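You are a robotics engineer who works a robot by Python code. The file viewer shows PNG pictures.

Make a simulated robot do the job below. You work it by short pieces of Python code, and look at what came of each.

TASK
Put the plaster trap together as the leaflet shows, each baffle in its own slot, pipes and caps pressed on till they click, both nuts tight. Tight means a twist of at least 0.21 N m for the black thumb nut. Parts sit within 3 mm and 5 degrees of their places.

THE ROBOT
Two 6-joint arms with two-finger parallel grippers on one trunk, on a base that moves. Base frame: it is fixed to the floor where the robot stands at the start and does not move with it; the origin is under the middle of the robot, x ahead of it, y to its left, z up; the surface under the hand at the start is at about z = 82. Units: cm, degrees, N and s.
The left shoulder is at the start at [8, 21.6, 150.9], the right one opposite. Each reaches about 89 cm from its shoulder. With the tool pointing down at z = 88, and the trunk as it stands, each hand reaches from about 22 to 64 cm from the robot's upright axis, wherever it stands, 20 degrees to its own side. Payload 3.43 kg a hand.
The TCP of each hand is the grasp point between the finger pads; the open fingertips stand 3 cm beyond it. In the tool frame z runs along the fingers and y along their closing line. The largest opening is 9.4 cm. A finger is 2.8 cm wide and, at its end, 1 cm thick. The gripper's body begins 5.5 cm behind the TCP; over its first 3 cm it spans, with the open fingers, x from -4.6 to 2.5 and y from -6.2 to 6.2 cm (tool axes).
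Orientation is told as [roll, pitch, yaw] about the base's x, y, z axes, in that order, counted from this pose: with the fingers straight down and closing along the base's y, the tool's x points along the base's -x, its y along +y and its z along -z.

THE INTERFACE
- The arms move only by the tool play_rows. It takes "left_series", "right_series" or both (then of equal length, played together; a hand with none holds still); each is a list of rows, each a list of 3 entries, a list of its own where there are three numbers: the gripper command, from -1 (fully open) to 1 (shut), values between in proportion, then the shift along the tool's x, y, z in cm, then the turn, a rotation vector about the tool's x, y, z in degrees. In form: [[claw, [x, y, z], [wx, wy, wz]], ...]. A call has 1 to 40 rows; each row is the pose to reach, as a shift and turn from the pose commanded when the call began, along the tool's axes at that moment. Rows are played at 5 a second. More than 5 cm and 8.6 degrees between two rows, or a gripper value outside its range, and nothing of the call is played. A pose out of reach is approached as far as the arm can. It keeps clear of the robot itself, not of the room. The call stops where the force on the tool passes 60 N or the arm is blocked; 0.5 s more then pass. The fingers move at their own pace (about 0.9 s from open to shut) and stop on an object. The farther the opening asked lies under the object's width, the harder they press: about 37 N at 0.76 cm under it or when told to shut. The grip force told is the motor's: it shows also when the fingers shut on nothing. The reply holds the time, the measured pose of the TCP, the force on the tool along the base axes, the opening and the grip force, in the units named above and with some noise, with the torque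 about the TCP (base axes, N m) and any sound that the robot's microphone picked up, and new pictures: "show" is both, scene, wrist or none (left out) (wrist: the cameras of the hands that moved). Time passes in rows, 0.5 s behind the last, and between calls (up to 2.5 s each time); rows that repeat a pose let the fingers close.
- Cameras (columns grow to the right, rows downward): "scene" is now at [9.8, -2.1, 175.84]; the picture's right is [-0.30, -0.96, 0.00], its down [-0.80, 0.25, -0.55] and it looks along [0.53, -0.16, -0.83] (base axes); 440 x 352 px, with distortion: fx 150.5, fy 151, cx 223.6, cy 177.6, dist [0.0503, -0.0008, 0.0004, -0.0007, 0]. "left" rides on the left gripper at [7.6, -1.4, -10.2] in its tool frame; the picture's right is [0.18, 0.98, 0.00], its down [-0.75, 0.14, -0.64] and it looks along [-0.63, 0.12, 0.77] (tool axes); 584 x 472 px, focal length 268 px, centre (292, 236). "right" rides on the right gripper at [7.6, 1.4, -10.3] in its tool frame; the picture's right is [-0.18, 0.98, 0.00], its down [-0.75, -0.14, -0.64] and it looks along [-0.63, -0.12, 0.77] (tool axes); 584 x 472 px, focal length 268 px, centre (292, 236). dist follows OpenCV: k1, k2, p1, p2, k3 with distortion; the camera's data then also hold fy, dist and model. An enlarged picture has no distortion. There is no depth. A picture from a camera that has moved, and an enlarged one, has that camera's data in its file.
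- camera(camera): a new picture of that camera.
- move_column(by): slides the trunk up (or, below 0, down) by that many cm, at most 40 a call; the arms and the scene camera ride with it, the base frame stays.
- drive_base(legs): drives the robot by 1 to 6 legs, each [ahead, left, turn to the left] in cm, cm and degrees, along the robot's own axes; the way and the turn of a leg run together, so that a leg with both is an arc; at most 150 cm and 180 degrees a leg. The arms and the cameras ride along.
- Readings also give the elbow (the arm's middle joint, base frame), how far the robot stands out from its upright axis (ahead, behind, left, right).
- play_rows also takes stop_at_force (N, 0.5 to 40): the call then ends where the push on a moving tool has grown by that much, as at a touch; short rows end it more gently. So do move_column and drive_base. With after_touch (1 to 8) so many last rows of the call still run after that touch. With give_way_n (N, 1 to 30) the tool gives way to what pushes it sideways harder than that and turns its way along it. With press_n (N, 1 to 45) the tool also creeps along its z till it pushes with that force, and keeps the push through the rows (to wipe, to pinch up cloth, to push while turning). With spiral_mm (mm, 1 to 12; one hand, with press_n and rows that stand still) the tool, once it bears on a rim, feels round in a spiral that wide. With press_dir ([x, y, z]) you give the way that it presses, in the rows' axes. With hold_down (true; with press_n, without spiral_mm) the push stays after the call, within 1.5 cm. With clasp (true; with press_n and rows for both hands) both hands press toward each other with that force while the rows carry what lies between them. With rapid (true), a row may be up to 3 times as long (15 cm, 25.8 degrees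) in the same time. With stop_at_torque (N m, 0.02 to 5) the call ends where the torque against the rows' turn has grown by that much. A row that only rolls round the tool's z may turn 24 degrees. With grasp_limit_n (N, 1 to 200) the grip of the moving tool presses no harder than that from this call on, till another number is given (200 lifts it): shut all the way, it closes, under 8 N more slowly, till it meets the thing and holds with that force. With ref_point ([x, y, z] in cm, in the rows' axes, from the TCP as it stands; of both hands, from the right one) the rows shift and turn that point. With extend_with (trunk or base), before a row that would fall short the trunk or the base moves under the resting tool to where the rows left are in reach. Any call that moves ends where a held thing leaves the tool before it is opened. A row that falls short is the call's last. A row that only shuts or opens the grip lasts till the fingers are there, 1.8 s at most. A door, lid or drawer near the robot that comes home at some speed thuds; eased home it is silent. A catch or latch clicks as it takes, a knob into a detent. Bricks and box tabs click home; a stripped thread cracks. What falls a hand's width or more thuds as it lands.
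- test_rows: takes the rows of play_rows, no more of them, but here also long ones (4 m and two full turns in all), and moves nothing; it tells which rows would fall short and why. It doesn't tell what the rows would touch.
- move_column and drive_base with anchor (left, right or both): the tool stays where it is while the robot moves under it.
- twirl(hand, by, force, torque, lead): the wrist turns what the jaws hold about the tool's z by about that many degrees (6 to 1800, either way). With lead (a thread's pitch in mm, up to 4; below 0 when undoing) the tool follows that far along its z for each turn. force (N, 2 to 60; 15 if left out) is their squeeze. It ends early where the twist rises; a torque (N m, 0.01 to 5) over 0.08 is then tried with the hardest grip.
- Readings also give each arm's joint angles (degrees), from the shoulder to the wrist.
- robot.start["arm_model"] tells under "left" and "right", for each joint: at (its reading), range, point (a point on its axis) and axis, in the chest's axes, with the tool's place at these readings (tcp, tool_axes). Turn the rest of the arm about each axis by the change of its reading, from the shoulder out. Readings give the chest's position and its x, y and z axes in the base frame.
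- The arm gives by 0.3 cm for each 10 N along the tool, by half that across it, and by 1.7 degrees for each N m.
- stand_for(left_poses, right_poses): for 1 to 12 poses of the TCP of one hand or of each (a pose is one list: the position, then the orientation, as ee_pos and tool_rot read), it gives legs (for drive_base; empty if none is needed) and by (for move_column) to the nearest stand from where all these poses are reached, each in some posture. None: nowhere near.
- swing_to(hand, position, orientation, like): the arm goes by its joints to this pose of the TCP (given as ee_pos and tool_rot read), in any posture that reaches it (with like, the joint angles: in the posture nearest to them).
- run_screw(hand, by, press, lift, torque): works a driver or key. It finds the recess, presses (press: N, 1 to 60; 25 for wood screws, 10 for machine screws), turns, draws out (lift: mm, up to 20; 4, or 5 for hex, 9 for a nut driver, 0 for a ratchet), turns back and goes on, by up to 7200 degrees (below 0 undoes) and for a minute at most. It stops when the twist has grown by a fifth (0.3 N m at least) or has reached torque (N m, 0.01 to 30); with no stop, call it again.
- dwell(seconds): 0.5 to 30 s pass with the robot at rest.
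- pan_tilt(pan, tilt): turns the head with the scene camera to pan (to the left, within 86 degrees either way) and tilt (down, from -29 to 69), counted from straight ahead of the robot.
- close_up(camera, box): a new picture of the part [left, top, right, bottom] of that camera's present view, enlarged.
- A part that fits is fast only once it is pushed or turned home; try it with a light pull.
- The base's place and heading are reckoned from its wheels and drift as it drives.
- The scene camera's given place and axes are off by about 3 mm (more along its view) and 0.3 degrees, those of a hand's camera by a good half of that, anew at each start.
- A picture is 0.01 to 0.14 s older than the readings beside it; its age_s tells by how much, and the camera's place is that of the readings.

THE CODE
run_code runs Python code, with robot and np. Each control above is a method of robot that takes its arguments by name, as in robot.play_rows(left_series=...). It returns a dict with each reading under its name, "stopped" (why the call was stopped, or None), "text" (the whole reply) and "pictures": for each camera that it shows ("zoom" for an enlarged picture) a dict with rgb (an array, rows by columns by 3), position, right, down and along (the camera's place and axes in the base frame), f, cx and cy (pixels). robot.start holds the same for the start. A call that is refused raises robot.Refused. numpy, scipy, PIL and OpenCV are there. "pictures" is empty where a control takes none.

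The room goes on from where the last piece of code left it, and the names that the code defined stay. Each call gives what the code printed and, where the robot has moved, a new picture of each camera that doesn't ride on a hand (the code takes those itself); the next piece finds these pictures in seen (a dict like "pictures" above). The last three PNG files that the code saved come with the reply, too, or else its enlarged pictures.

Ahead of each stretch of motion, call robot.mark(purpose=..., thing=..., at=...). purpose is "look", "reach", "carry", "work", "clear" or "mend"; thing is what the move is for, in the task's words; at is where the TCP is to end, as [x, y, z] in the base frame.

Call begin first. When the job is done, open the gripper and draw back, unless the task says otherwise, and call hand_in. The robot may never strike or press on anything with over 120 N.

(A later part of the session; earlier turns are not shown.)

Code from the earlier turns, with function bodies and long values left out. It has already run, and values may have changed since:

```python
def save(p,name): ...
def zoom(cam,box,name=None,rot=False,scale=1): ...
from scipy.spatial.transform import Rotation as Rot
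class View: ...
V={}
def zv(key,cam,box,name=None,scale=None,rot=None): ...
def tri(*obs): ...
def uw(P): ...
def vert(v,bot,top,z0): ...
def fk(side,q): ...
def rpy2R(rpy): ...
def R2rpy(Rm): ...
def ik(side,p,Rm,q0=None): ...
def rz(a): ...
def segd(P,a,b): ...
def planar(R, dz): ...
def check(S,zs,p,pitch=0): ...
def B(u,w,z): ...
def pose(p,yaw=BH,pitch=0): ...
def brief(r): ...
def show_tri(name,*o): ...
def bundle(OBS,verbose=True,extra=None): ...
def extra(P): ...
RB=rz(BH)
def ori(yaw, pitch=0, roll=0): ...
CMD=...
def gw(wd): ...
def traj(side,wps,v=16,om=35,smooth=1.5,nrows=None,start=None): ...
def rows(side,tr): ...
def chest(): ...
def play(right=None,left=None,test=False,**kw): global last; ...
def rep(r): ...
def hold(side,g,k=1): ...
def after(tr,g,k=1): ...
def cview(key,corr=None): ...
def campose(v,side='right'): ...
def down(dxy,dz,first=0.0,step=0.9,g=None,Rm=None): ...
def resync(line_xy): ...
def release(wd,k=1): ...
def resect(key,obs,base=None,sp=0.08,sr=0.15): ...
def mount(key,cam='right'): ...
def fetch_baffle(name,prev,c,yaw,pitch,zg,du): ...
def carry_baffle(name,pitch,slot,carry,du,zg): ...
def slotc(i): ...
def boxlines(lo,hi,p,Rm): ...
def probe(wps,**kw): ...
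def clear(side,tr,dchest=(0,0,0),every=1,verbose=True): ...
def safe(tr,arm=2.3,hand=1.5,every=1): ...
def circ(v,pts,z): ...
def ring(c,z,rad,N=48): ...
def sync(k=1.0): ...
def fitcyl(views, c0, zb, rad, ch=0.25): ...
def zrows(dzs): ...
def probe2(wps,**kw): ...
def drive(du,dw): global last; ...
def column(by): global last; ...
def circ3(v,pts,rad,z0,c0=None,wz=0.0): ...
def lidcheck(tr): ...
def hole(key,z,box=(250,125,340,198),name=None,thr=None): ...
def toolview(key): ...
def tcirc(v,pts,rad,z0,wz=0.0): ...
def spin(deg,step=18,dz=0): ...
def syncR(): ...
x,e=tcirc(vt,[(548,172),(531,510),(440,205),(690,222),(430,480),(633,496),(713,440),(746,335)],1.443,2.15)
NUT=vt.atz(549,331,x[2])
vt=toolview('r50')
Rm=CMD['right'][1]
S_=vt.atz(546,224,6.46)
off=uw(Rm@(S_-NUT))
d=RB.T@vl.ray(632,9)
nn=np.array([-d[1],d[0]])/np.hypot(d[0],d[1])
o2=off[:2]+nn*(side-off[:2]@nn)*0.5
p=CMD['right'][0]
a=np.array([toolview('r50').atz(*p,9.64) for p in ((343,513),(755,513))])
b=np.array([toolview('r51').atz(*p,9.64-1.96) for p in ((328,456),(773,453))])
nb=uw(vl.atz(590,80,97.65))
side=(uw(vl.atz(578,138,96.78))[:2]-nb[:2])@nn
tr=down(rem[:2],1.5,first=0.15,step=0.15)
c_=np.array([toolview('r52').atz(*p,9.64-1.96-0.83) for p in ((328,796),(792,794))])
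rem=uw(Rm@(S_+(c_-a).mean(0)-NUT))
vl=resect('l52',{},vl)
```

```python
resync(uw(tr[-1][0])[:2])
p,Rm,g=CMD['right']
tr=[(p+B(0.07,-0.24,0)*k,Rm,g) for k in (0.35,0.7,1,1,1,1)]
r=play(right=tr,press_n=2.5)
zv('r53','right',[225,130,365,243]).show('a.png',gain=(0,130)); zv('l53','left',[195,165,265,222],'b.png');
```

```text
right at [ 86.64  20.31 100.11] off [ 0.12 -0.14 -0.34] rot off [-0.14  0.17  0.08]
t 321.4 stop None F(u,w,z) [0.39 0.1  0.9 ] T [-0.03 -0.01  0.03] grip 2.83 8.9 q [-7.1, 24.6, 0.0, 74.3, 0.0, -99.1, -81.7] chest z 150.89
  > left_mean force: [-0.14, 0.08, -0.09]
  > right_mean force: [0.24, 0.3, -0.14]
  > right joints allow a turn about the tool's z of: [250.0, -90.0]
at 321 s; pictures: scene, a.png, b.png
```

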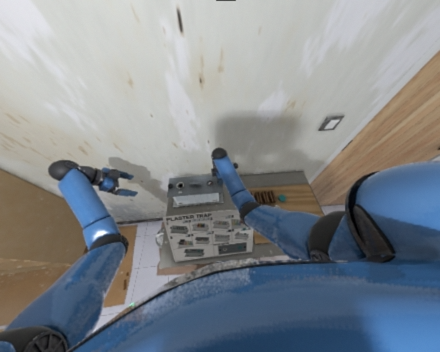

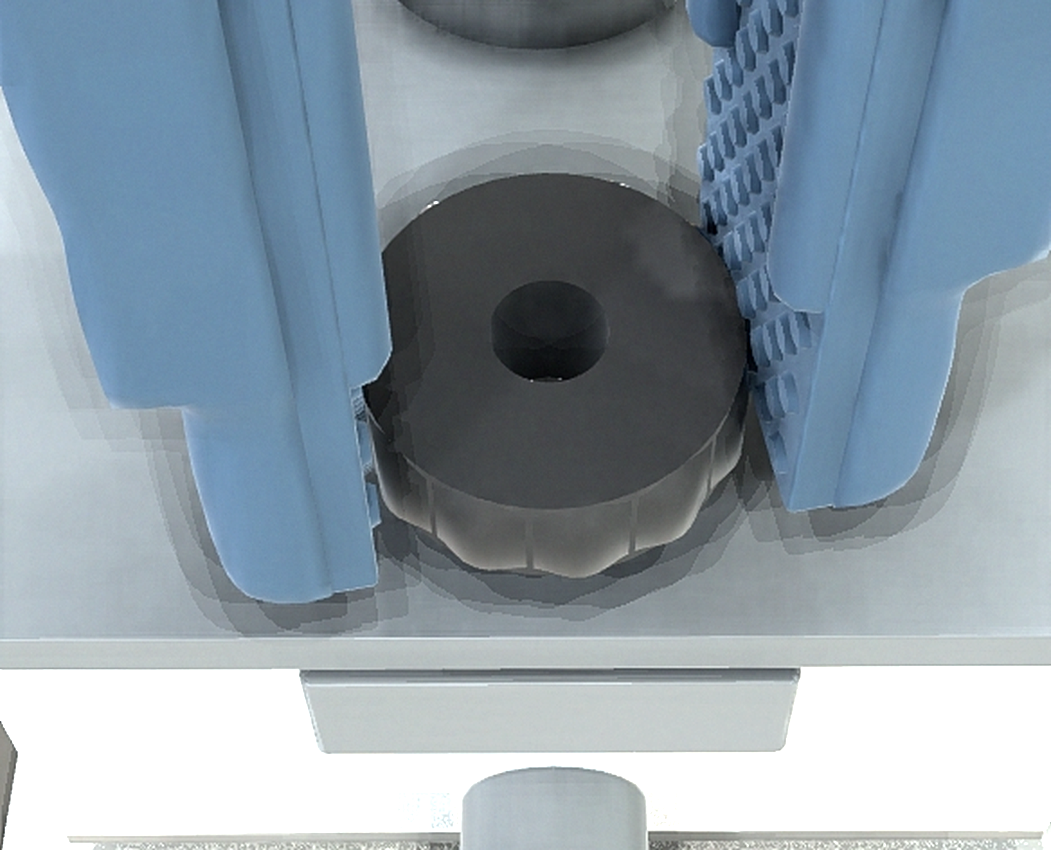

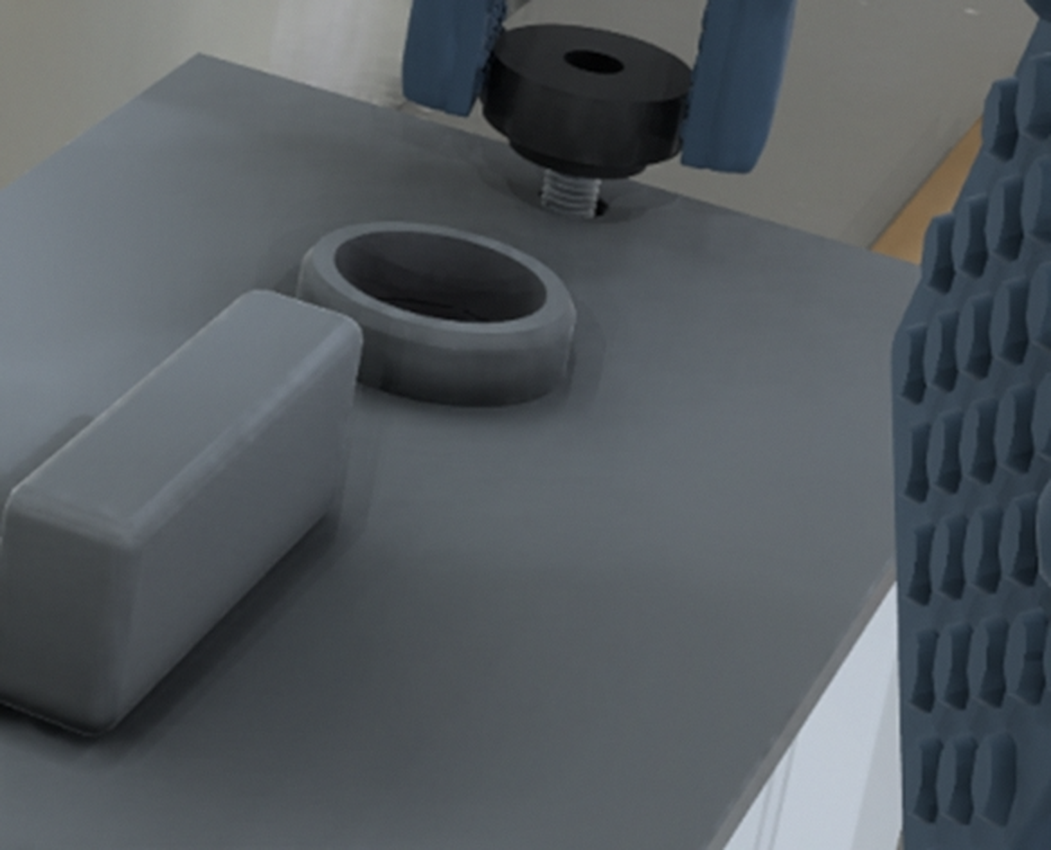

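```python
robot.mark(purpose='work',thing='second thumb nut',at=CMD['right'][0].tolist())
rw,Rn=spin(235)
txt=robot.test_rows(right_series=rw)['text']; assert 'every row' in txt,txt
r=robot.play_rows(right_series=rw,press_n=3,grasp_limit_n=12); last=r; rep(r)
print(uw(np.array(r['right_ee_pos'])),r['right_tool_rot']); CMD['right'][1]=Rn; CMD['right'][0][2]=r['right_ee_pos'][2]
zv('r54','right',[225,130,365,243]).show('a.png',gain=(0,130)); zv('l54','left',[195,165,265,222],'b.png');
```

```text
t 324.7 stop None F(u,w,z) [-0.95 -0.34  2.  ] T [-0.01 -0.03  0.01] grip 2.8 10.6 q [-7.0, 24.7, 0.0, 73.5, 0.2, -98.5, 153.4] chest z 150.75
  > right joints allow a turn about the tool's z of: [10.0, -320.0]
[86.69 20.55 99.83] [-0.3, -0.1, -147.0]
at 325 s; pictures: scene, a.png, b.png
```

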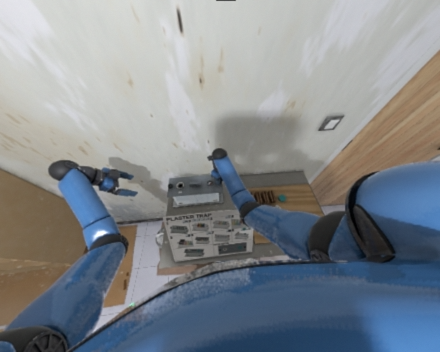

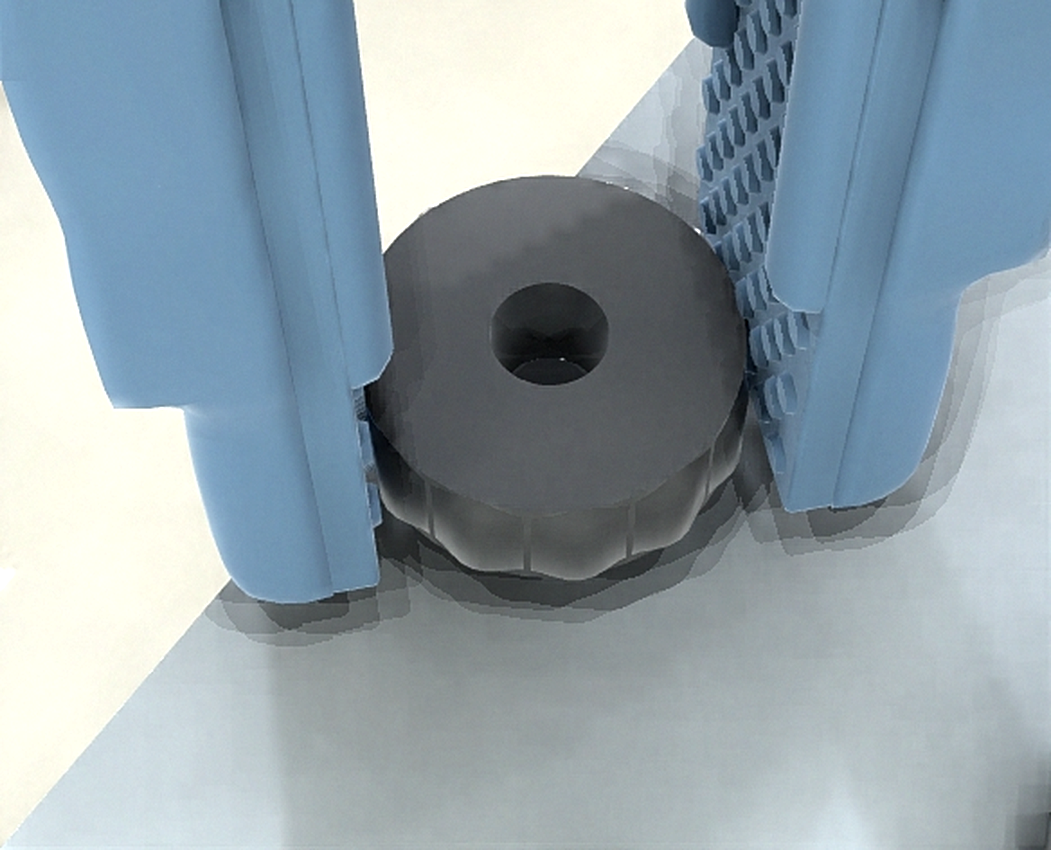

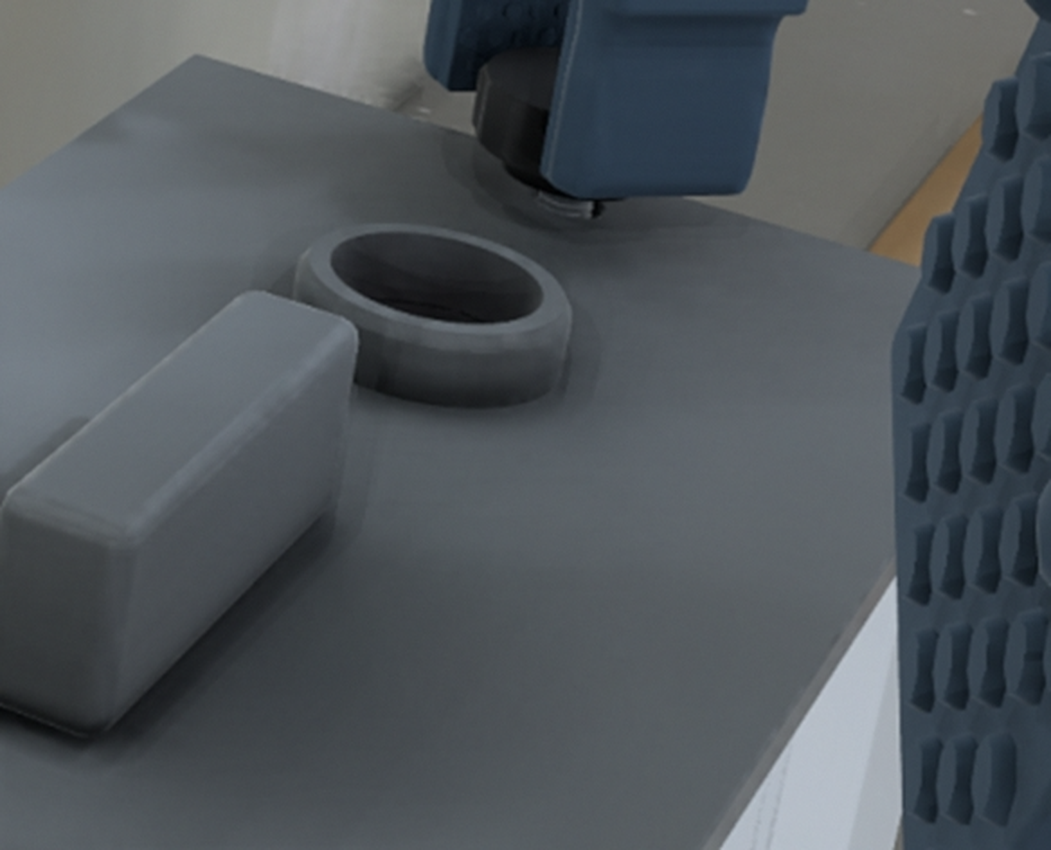

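```python
for i in range(3):
    r=robot.twirl(hand='right',by=1800,force=15,torque=0.33,lead=1.25); last=r; rep(r); print(uw(np.array(r['right_ee_pos'])),r['right_tool_rot'])
    zv('r55','right',[225,130,365,243]).show('abc'[i]+'.png',gain=(0,160))
    if r['stopped'] or uw(np.array(r['right_ee_pos']))[2]<99.3: break
zv('l55','left',[195,165,265,222],'d.png');
```

```text
t 392.8 stop None F(u,w,z) [1.33 0.02 0.6 ] T [-0.01 -0.04 -0.01] grip 4.31 0.0 q [-7.2, 24.0, 0.0, 74.1, -0.1, -97.5, 144.3] chest z 150.75
  > left_mean force: [-0.12, 0.34, 0.09]
  > right_mean force: [0.62, -0.25, -0.17]
  > fingers rolled: 1070.0
  > strokes: 7
[86.44 20.44 99.55] [0.3, 0.4, -137.6]
t 416.6 stop the twist at the wrist rose to the torque asked for F(u,w,z) [-0.1  -0.44  0.5 ] T [0.01 0.03 0.02] grip 4.26 0.0 q [-7.0, 24.2, 0.0, 73.8, 0.3, -97.6, 95.4] chest z 150.74
  > left_mean force: [-0.3, 0.35, -0.01]
  > right_mean force: [0.02, 0.17, 0.09]
  > fingers rolled: 148.0
  > strokes: 3
  > stopped: the twist at the wrist rose to the torque asked for
[86.7  20.4  99.52] [0.4, 0.5, -88.8]
at 417 s; pictures: scene, a.png, b.png, d.png
```

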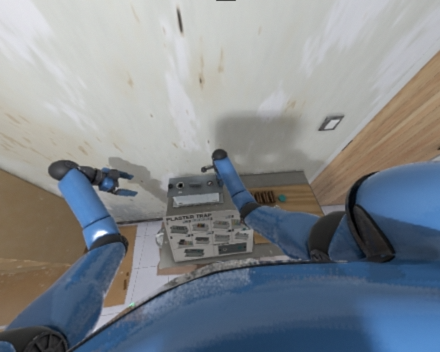

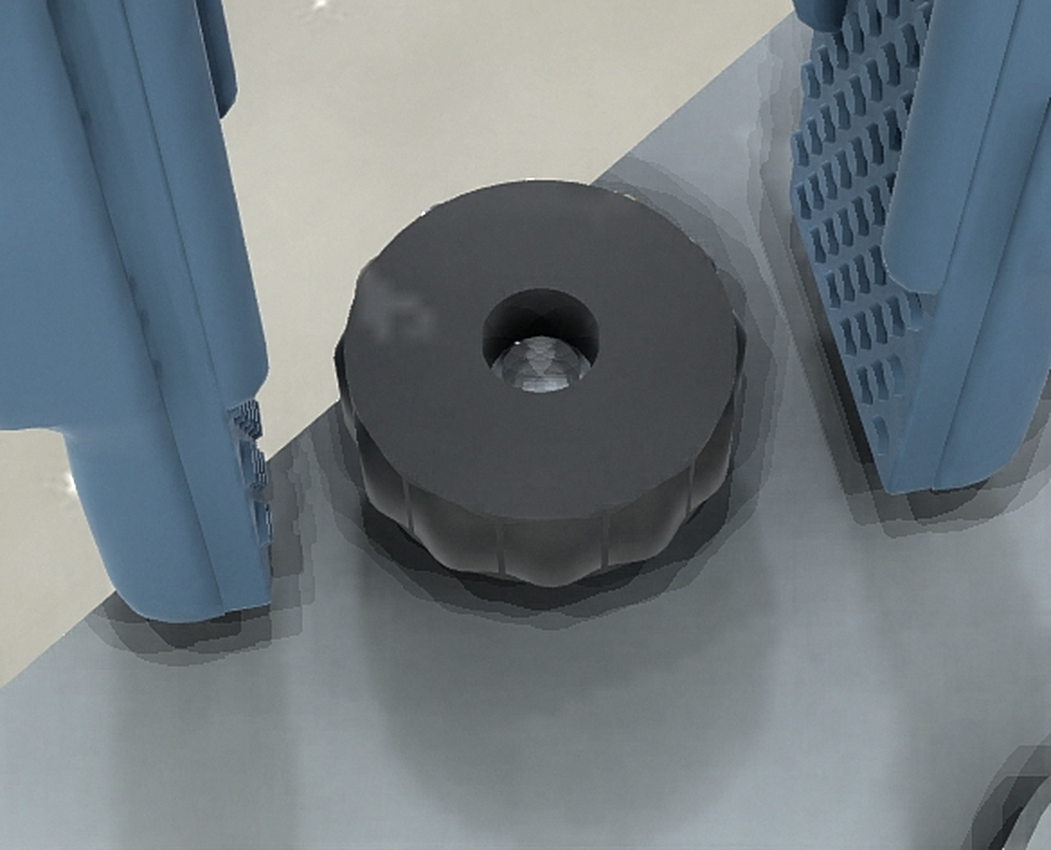

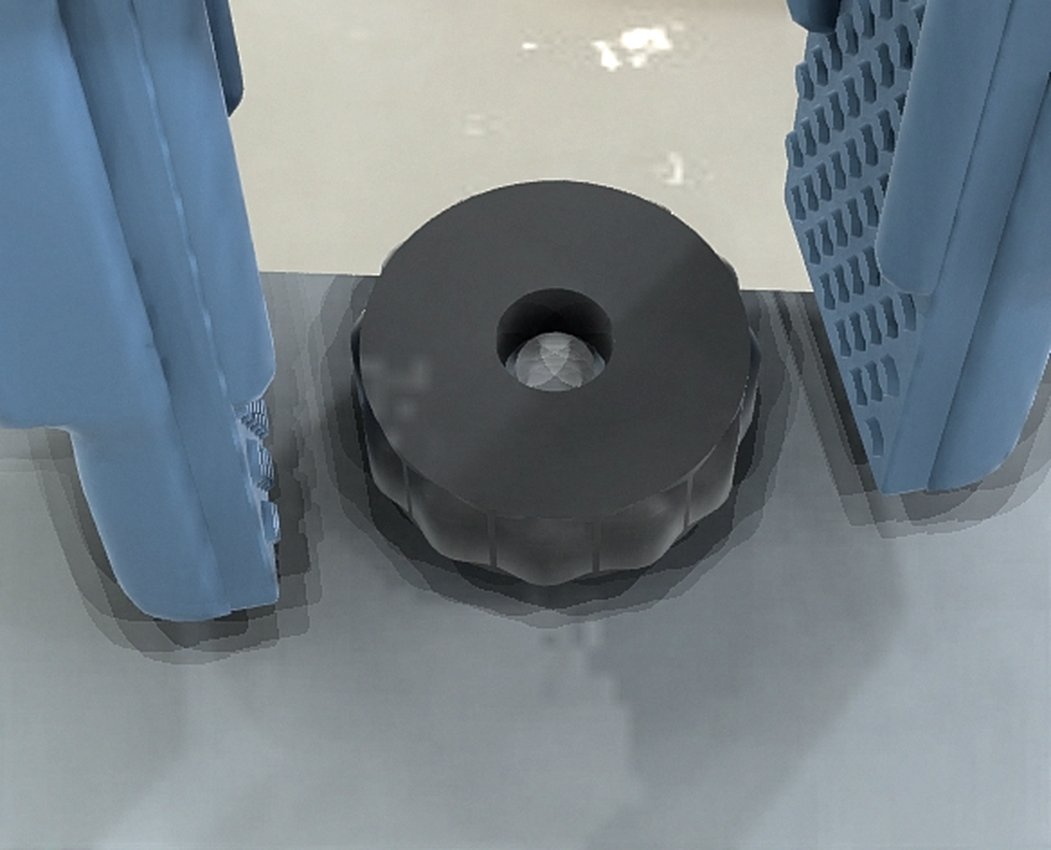

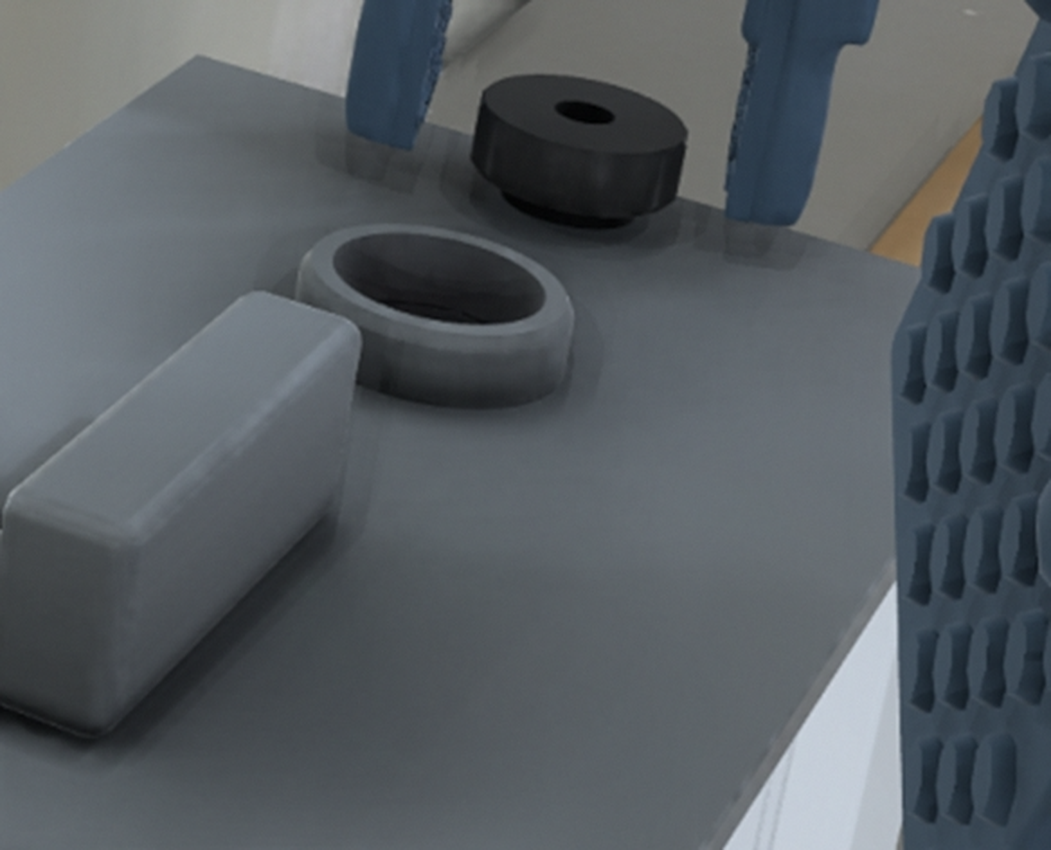

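```python
def camR():
    p=robot.camera(camera='right')['pictures']['right']; Rc=np.array([p['right'],p['down'],p['along']],float).T
    h=np.array([-7.62,-1.41,0]); h/=np.linalg.norm(h); ti=np.radians(39.87); a=h*np.sin(ti)+np.array([0,0,np.cos(ti)]); r_=np.array([h[1],-h[0],0]); d=np.cross(a,r_)
    U,_,Vt=np.linalg.svd(Rc@np.array([r_,d,a])); return U@Vt
print(R2rpy(camR()),last['right_tool_rot'])
CMD['right']=[np.array(last['right_ee_pos'],float),Rot.from_matrix([camR(),rpy2R(last['right_tool_rot'])]).mean().as_matrix(),gw(4.3)]; sync(); q=uw(CMD['right'][0])
robot.mark(purpose='clear',thing='second thumb nut',at=B(q[0],q[1],103).tolist())
tr=traj('right',[(B(q[0],q[1],103.2),),(B(87,8,104.8),ori(-80),gw(5.5)),(B(85,-10,101),ori(-88),gw(6.6)),(B(80,-20,94),),(B(79.15,-20.45,90.9),)],v=18,om=40,smooth=1.3)
safe(tr)
robot.mark(purpose='reach',thing='teal cap',at=B(79.15,-20.45,86.3).tolist())
r=play(right=tr)
zv('r56','right',[200,85,390,238],'a.png'); zv('r56w','right',[0,0,584,472],'b.png');
```

```text
[  0.34   0.27 -88.98] [0.4, 0.5, -88.8]
right rows 17 ik err 0.00 arm clear 3.9 (row 0) hand clear 17.2 ext 60.6 wrist -109 roll 58..95
right at [ 78.92 -20.5   90.88] off [-0.23 -0.05 -0.02] rot off [ 0.2   0.11 -0.02]
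t 420.4 stop None F(u,w,z) [ 0.1  -0.39 -0.3 ] T [-0.05 -0.02  0.01] grip 6.59 0.1 q [44.0, 17.9, 0.0, 67.7, 0.2, -85.8, 57.4] chest z 150.74
  > right joints allow a turn about the tool's z of: [110.0, -230.0]
at 420 s; pictures: scene, a.png, b.png
```

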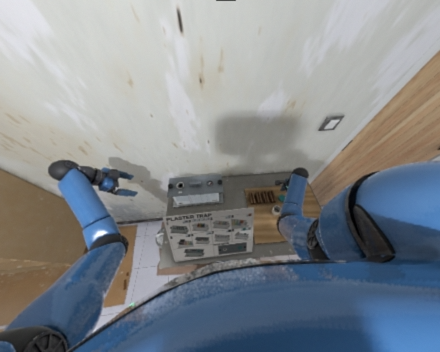

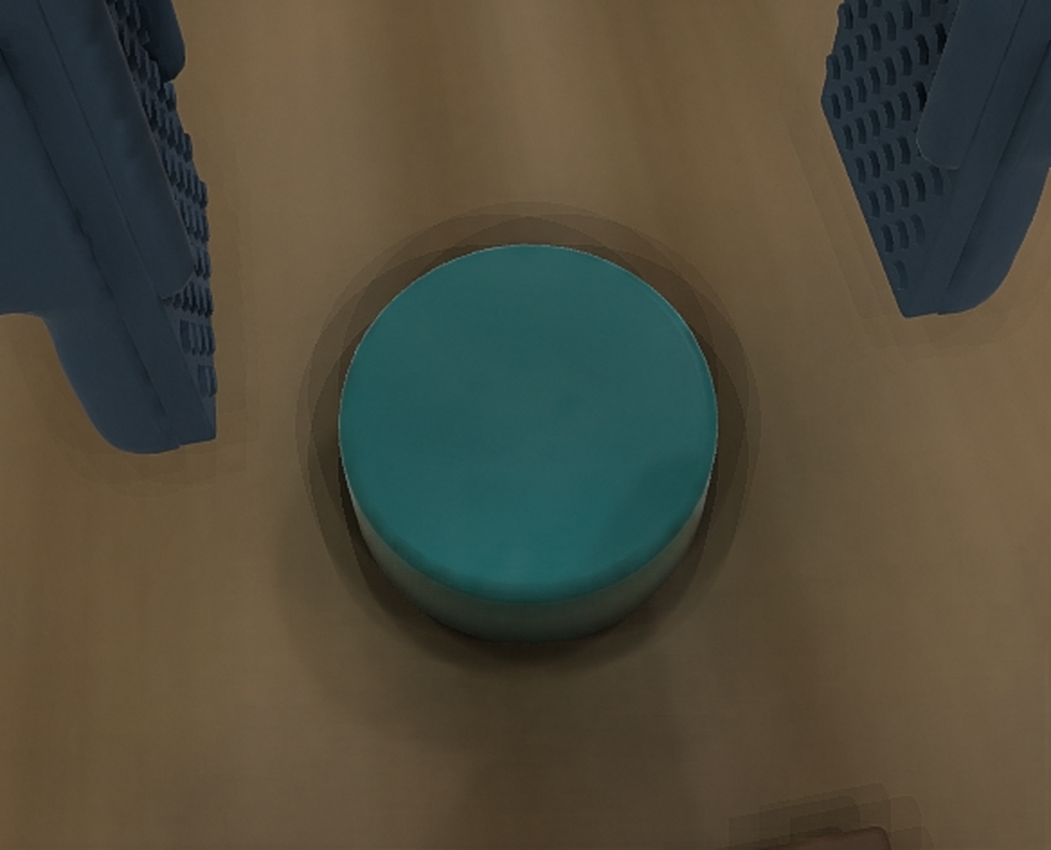

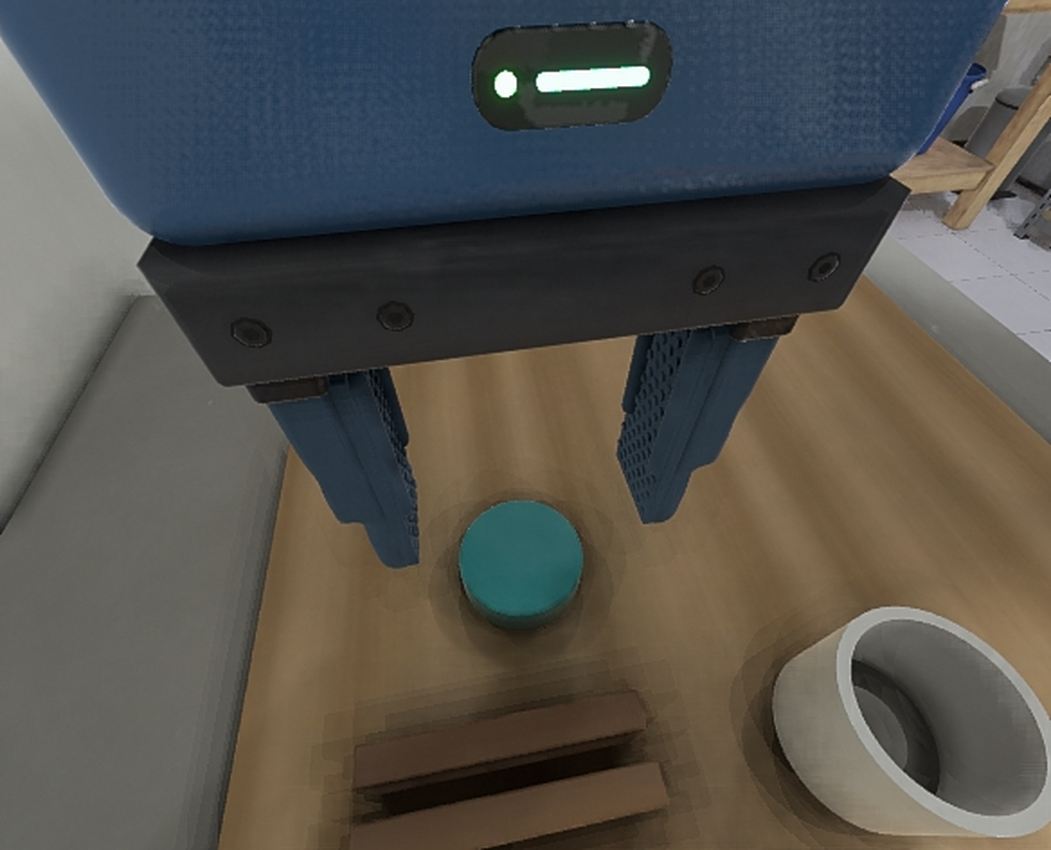

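```python
vm=mount('r56'); cc,rad,e=circ(vm,[(339,425),(718,420),(528,244),(528,603),(390,300),(665,297),(395,552),(660,550)],84.38); print(cc,rad,e)
print('bottom',circ(vm,[(528,643),(450,628),(610,626),(385,577),(672,570)],82.95))
sync()
g0=B(cc[0],cc[1],86.3)
tr=traj('right',[(g0+[0,0,2.5],None,gw(6.2)),(g0,None,gw(5.7))],v=7,smooth=0.4); safe(tr)
r=play(right=tr)
zv('r57','right',[200,110,390,263],'a.png');
```

```text
[ 79.08 -20.63] 2.3209337075442322 0.01220031546379019
bottom (array([ 79.11, -20.58]), np.float64(2.290545633436798), np.float64(0.01984298074631985))
right rows 6 ik err 0.00 arm clear 11.1 (row 1) hand clear 20.5 ext 63.8 wrist -85 roll 57..57
right at [ 79.24 -20.54  86.2 ] off [ 0.16  0.1  -0.1 ] rot off [-0.4  -0.01  0.08]
t 422.4 stop None F(u,w,z) [-0.51 -0.02 -0.3 ] T [-0.    0.01  0.04] grip 5.66 0.0 q [43.6, 20.7, 0.0, 54.9, -0.2, -75.5, 57.8] chest z 150.74
  > right joints allow a turn about the tool's z of: [110.0, -230.0]
at 422 s; pictures: scene, a.png
```

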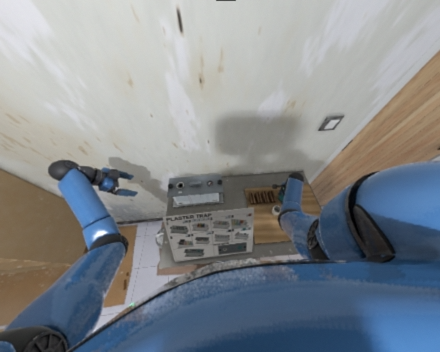

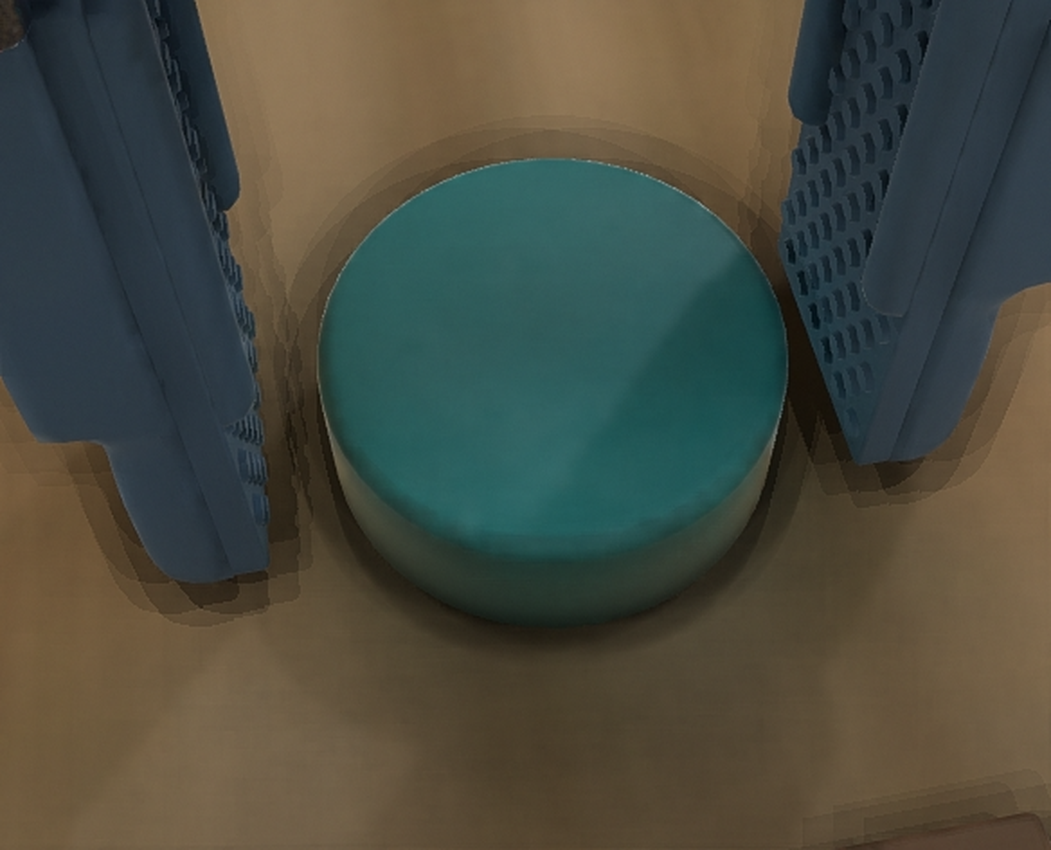

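```python
x,e=tcirc(toolview('r57'),[(318,360),(788,355),(555,158),(555,560),(390,220),(720,220),(385,500),(725,498)],2.32,1.85); print(x,e)
assert np.abs(x[:2]).max()<0.3
r=play(right=hold('right',1.0,2),grasp_limit_n=7)
zv('r58','right',[200,110,390,263],'a.png')
assert 4.3<r['right_gripper_width']<4.8
sync(0.7); q=uw(CMD['right'][0])
tgt=B(86.4,26.65,103.0)
tr=traj('right',[(B(q[0],q[1],91),),(B(83,-14,99),),(B(87.5,2,104.7),),(B(87.5,16,104.7),ori(-88.3)),(tgt,)],v=18,om=40,smooth=1.3)
safe(tr)
robot.mark(purpose='carry',thing='teal cap',at=B(86.4,26.65,99.2).tolist())
r=play(right=tr)
zv('r59','right',[200,70,390,223],'b.png'); zv('l59','left',[205,160,295,233],'c.png');
```

```text
[-0.15 -0.17  2.07] 0.03419280851651951
right at [ 79.21 -20.5   86.2 ] off [ 0.13  0.13 -0.1 ] rot off [-0.3   0.09 -0.02]
t 424.2 stop None F(u,w,z) [0.58 0.14 0.5 ] T [-0.02  0.01  0.01] grip 4.55 6.7 q [43.6, 20.7, 0.0, 54.9, -0.2, -75.6, 57.9] chest z 150.74
  > left_mean force: [-0.02, -0.08, 0.07]
  > right_mean force: [-0.05, 0.01, 0.1]
  > right joints allow a turn about the tool's z of: [110.0, -230.0]
right rows 19 ik err 0.00 arm clear 4.0 (row 11) hand clear 17.9 ext 63.2 wrist -109 roll 58..115
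right at [ 86.31  26.57 103.02] off [-0.09 -0.08  0.02] rot off [-0.1  -0.    0.18]
t 428.4 stop None F(u,w,z) [ 0.1   0.85 -0.5 ] T [ 0.02  0.   -0.01] grip 4.55 6.3 q [-13.5, 28.8, 0.0, 72.6, 0.0, -101.4, 114.9] chest z 150.74
  > right joints allow a turn about the tool's z of: [50.0, -280.0]
at 428 s; pictures: scene, a.png, b.png, c.png
```

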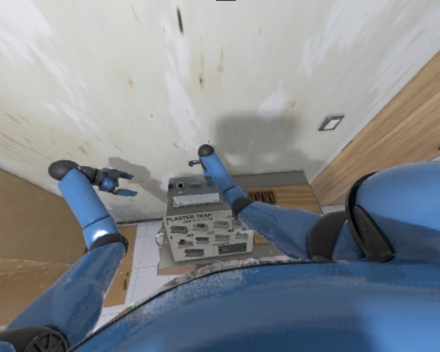

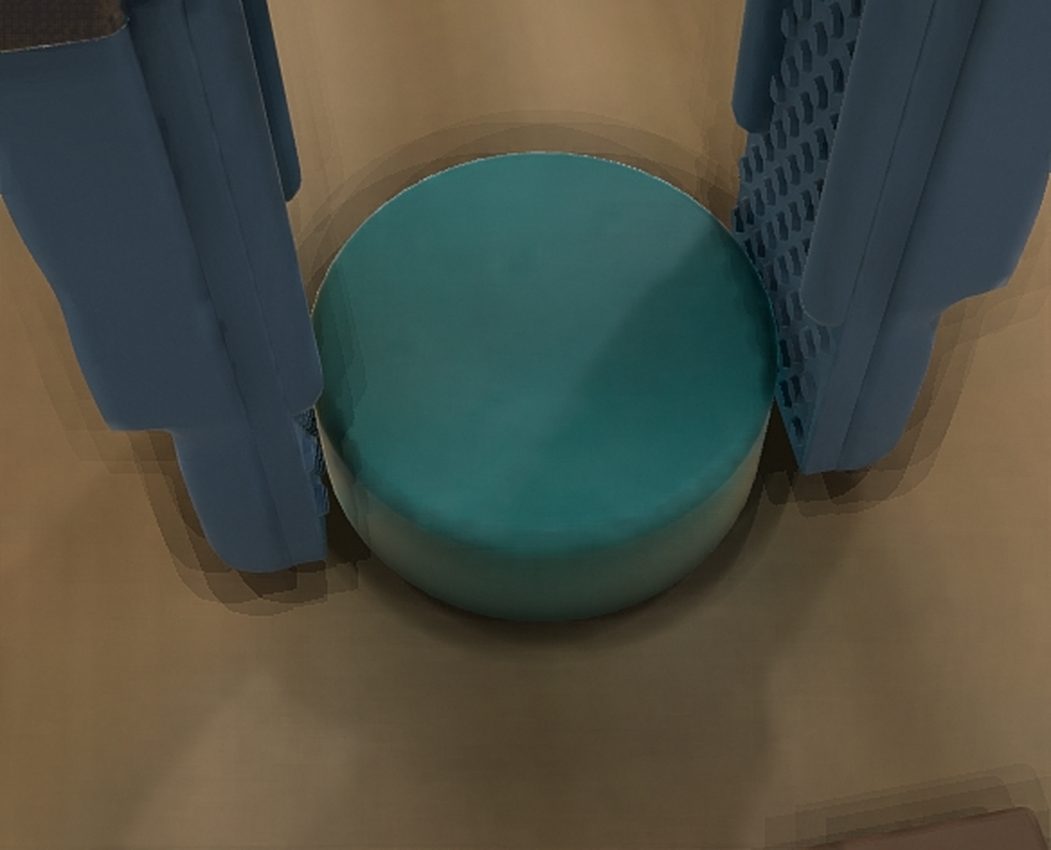

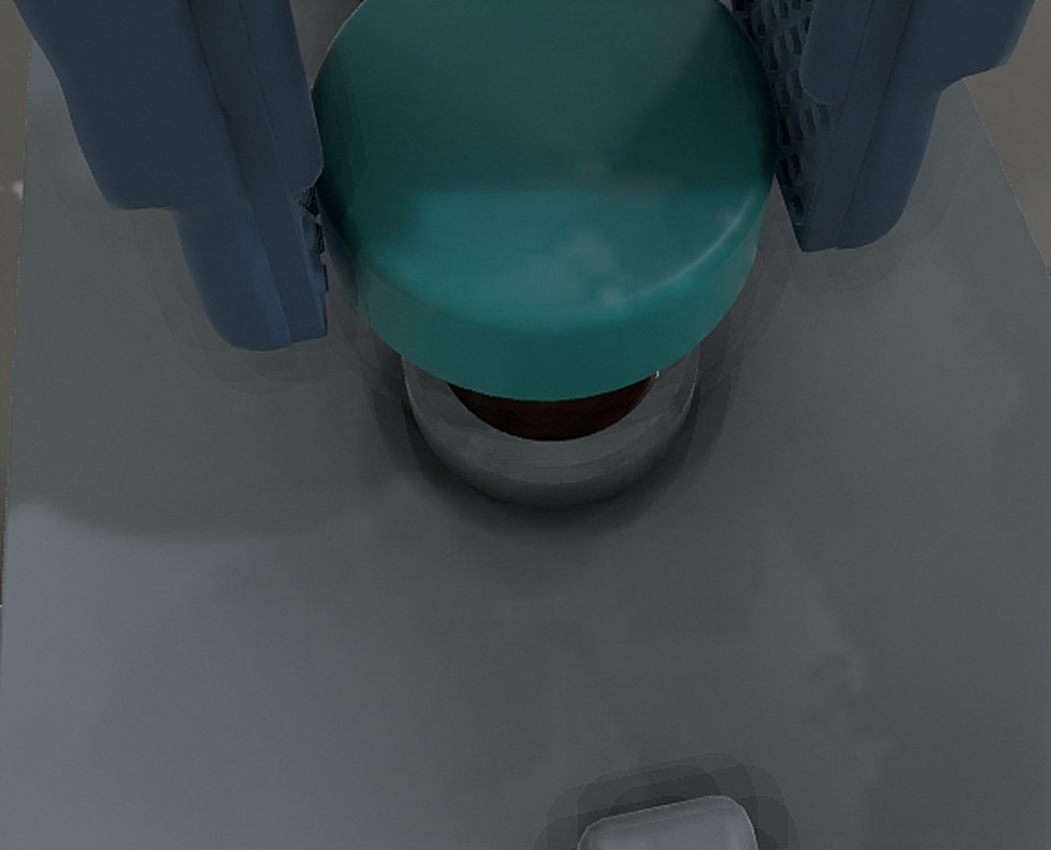

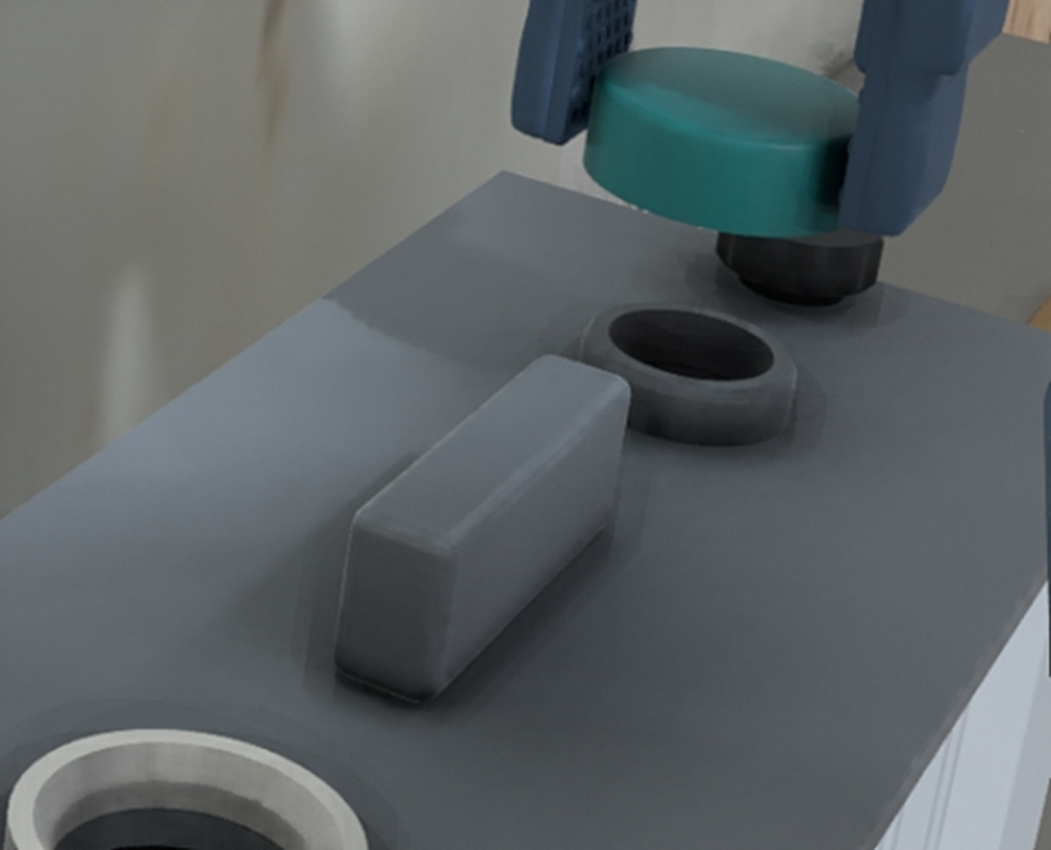

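```python
V['r59'].show('a.png'); V['l59'].show('b.png')
tv=toolview('r59')
cap=[(345,290),(400,355),(470,391),(545,401),(630,385),(700,342),(755,260)]
print('cap tool',tcirc(tv,cap,2.3,3.4), tcirc(tv,cap,2.3,3.4,wz=1))
neck=[(448,383),(490,425),(552,440),(615,425),(657,375)]
print('neck tool',tcirc(tv,neck,1.45,6.2,wz=3))
m=mount('r59'); print('cap world',circ3(m,cap,2.3,99.7), 'neck',circ(m,neck,96.85))
ml=mount('l59','left'); print(uw(ml.atz(691,344,96.85)), circ3(ml,[(584,160),(650,213),(770,236)],2.3,99.7,c0=np.array([86.4,26.7]),wz=5))
print(uw(CMD['right'][0]))
```

```text
cap tool (array([-0.08, -0.05,  3.27]), np.float64(0.007482109408215365)) (array([-0.12, -0.06,  3.4 ]), np.float64(0.015688613422508713))
neck tool (array([ 0.04, -0.11,  6.2 ]), np.float64(0.03169239746761088))
cap world (array([86.2 , 26.46, 99.76]), np.float64(0.0074442526637201745)) neck (array([86.14, 26.67]), np.float64(1.3834318794981275), np.float64(0.01731324901574416))
[86.2  26.58 96.85] (array([86.31, 26.2 , 99.7 ]), np.float64(0.016311281450920312))
[ 86.4   26.65 103.  ]
at 428 s; pictures: a.png, b.png
```

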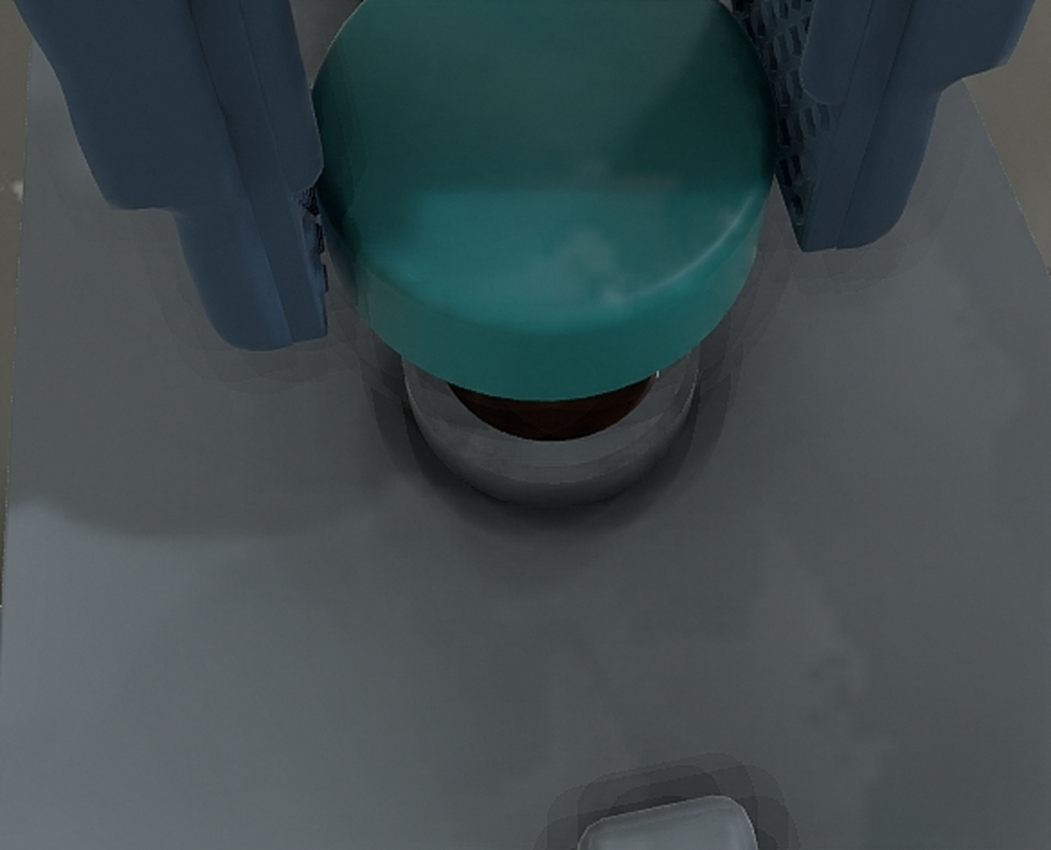

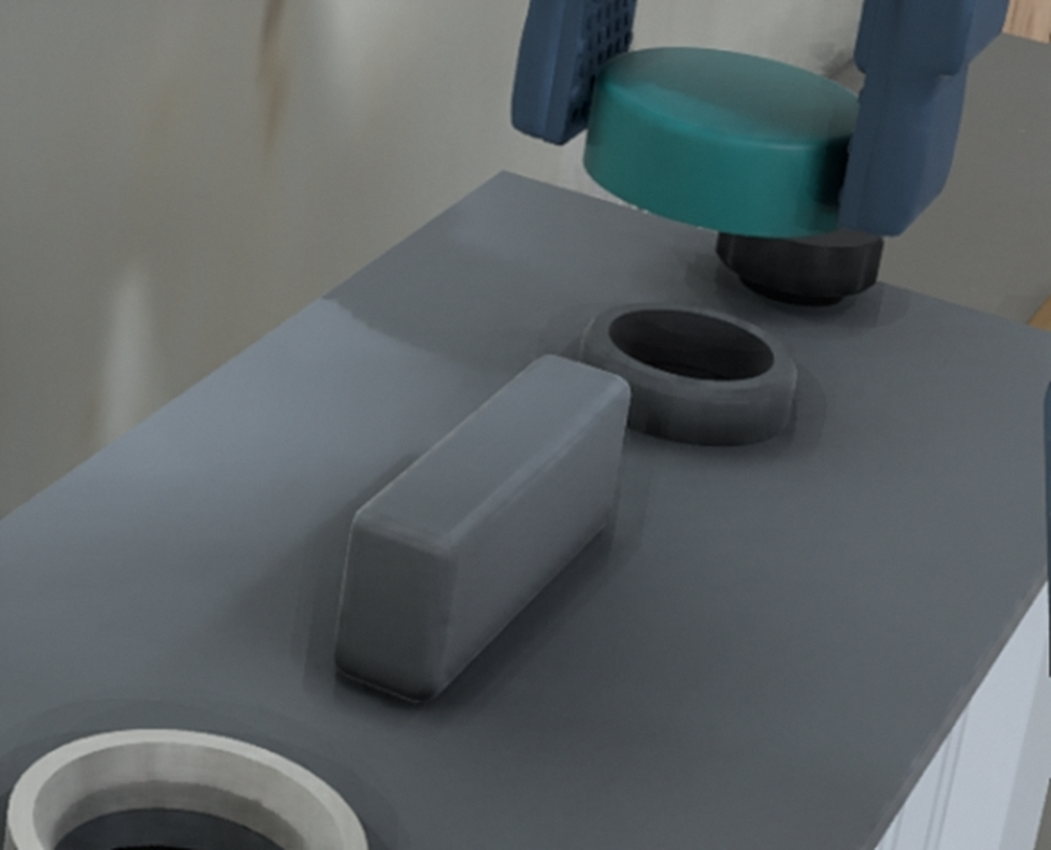

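```python
tgt=CMD['right'][0]+B(-0.05,0.16,-3.9)
robot.mark(purpose='work',thing='teal cap',at=[float(x) for x in tgt])
tr=down((-0.05,0.16),2.4,first=0.6,step=0.45)
p=tr[-1][0]
tr+=[(p+np.array([0,0,-d]),tr[-1][1],tr[-1][2]) for d in (0.3,0.55,0.8,1.0,1.2,1.4,1.55)]
r=play(right=tr,stop_at_force=7)
print(r['text'][:900])
zv('r60','right',[150,150,450,392],'a.png'); 
print(V['l59'].__dict__.keys())
```

```text
right at [86.43 26.7  99.4 ] off [ 0.08 -0.11  0.35] rot off [-0.    0.1   0.18]
t 431.7 stop stopped in row 12 (right hand): the force on the tool changed by as much as was asked; the commanded pose now lies on the row's line, as far along as the tool got F(u,w,z) [-3.3   0.83  1.5 ] T [0.01 0.06 0.  ] grip 4.55 6.6 q [-13.6, 29.0, 0.0, 65.6, 0.1, -94.7, 115.0] chest z 150.81
  > right joints allow a turn about the tool's z of: [50.0, -280.0]
  > stopped in row 12 (right hand): the force on the tool changed by as much as was asked; the commanded pose now lies on the row's line, as far along as the tool got
clock: 431.7
left_ee_pos: [90.51, 43.57, 113.68]
left_tool_rot: [-0.1, -32.2, -80.3]
left_ft_force: [-0.3, -0.6, 0.0]
left_wrist_torque: [0.0, 0.03, -0.07]
left_gripper_width: 9.4
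left_gripper_force: 0.0
left_joint angles: [20.4, 31.3, 0.0, 82.0, 35.3, -115.0, -85.3]
left_elbow: [60.06, 43.7, 121.76]
right_ee_pos: [90.31, 5.18, 99.4]
right_tool_rot: [-0.1, 0.0, -102.0]
right_ft_force: [-3.0, 1.6, 1.5]
right_wrist_torque: [0.02, 0.06, 0.0]
right_gripper_width: 4.55
right_gripper_force: 6.6
right_joint angles: [-13.6, 29.0, 0.0, 65.6, 0.1, -94.7, 115.0]
right_elbow: [59.07, -1.85, 121.1]
right joints allow a turn about the tool's z of: [50.0, -280.0]
trunk travel left (down, up): [-84.0, 0.0]
robot x, y, heading: [31.06, 14.96, -0.6]
stands out: [65.5, 39.8, 45.6, 36.9]
chest position: [30.99, 14.93, 150.81]
chest axes: [[1.0, -0.0098, 0.0004], [0.0098, 1.0, -0.0002], [-0.0004, 0.0002, 1.0
dict_keys(['pos', 'r', 'd', 'a', 'f', 'cx', 'cy', 'im'])
at 432 s; pictures: scene, a.png
```

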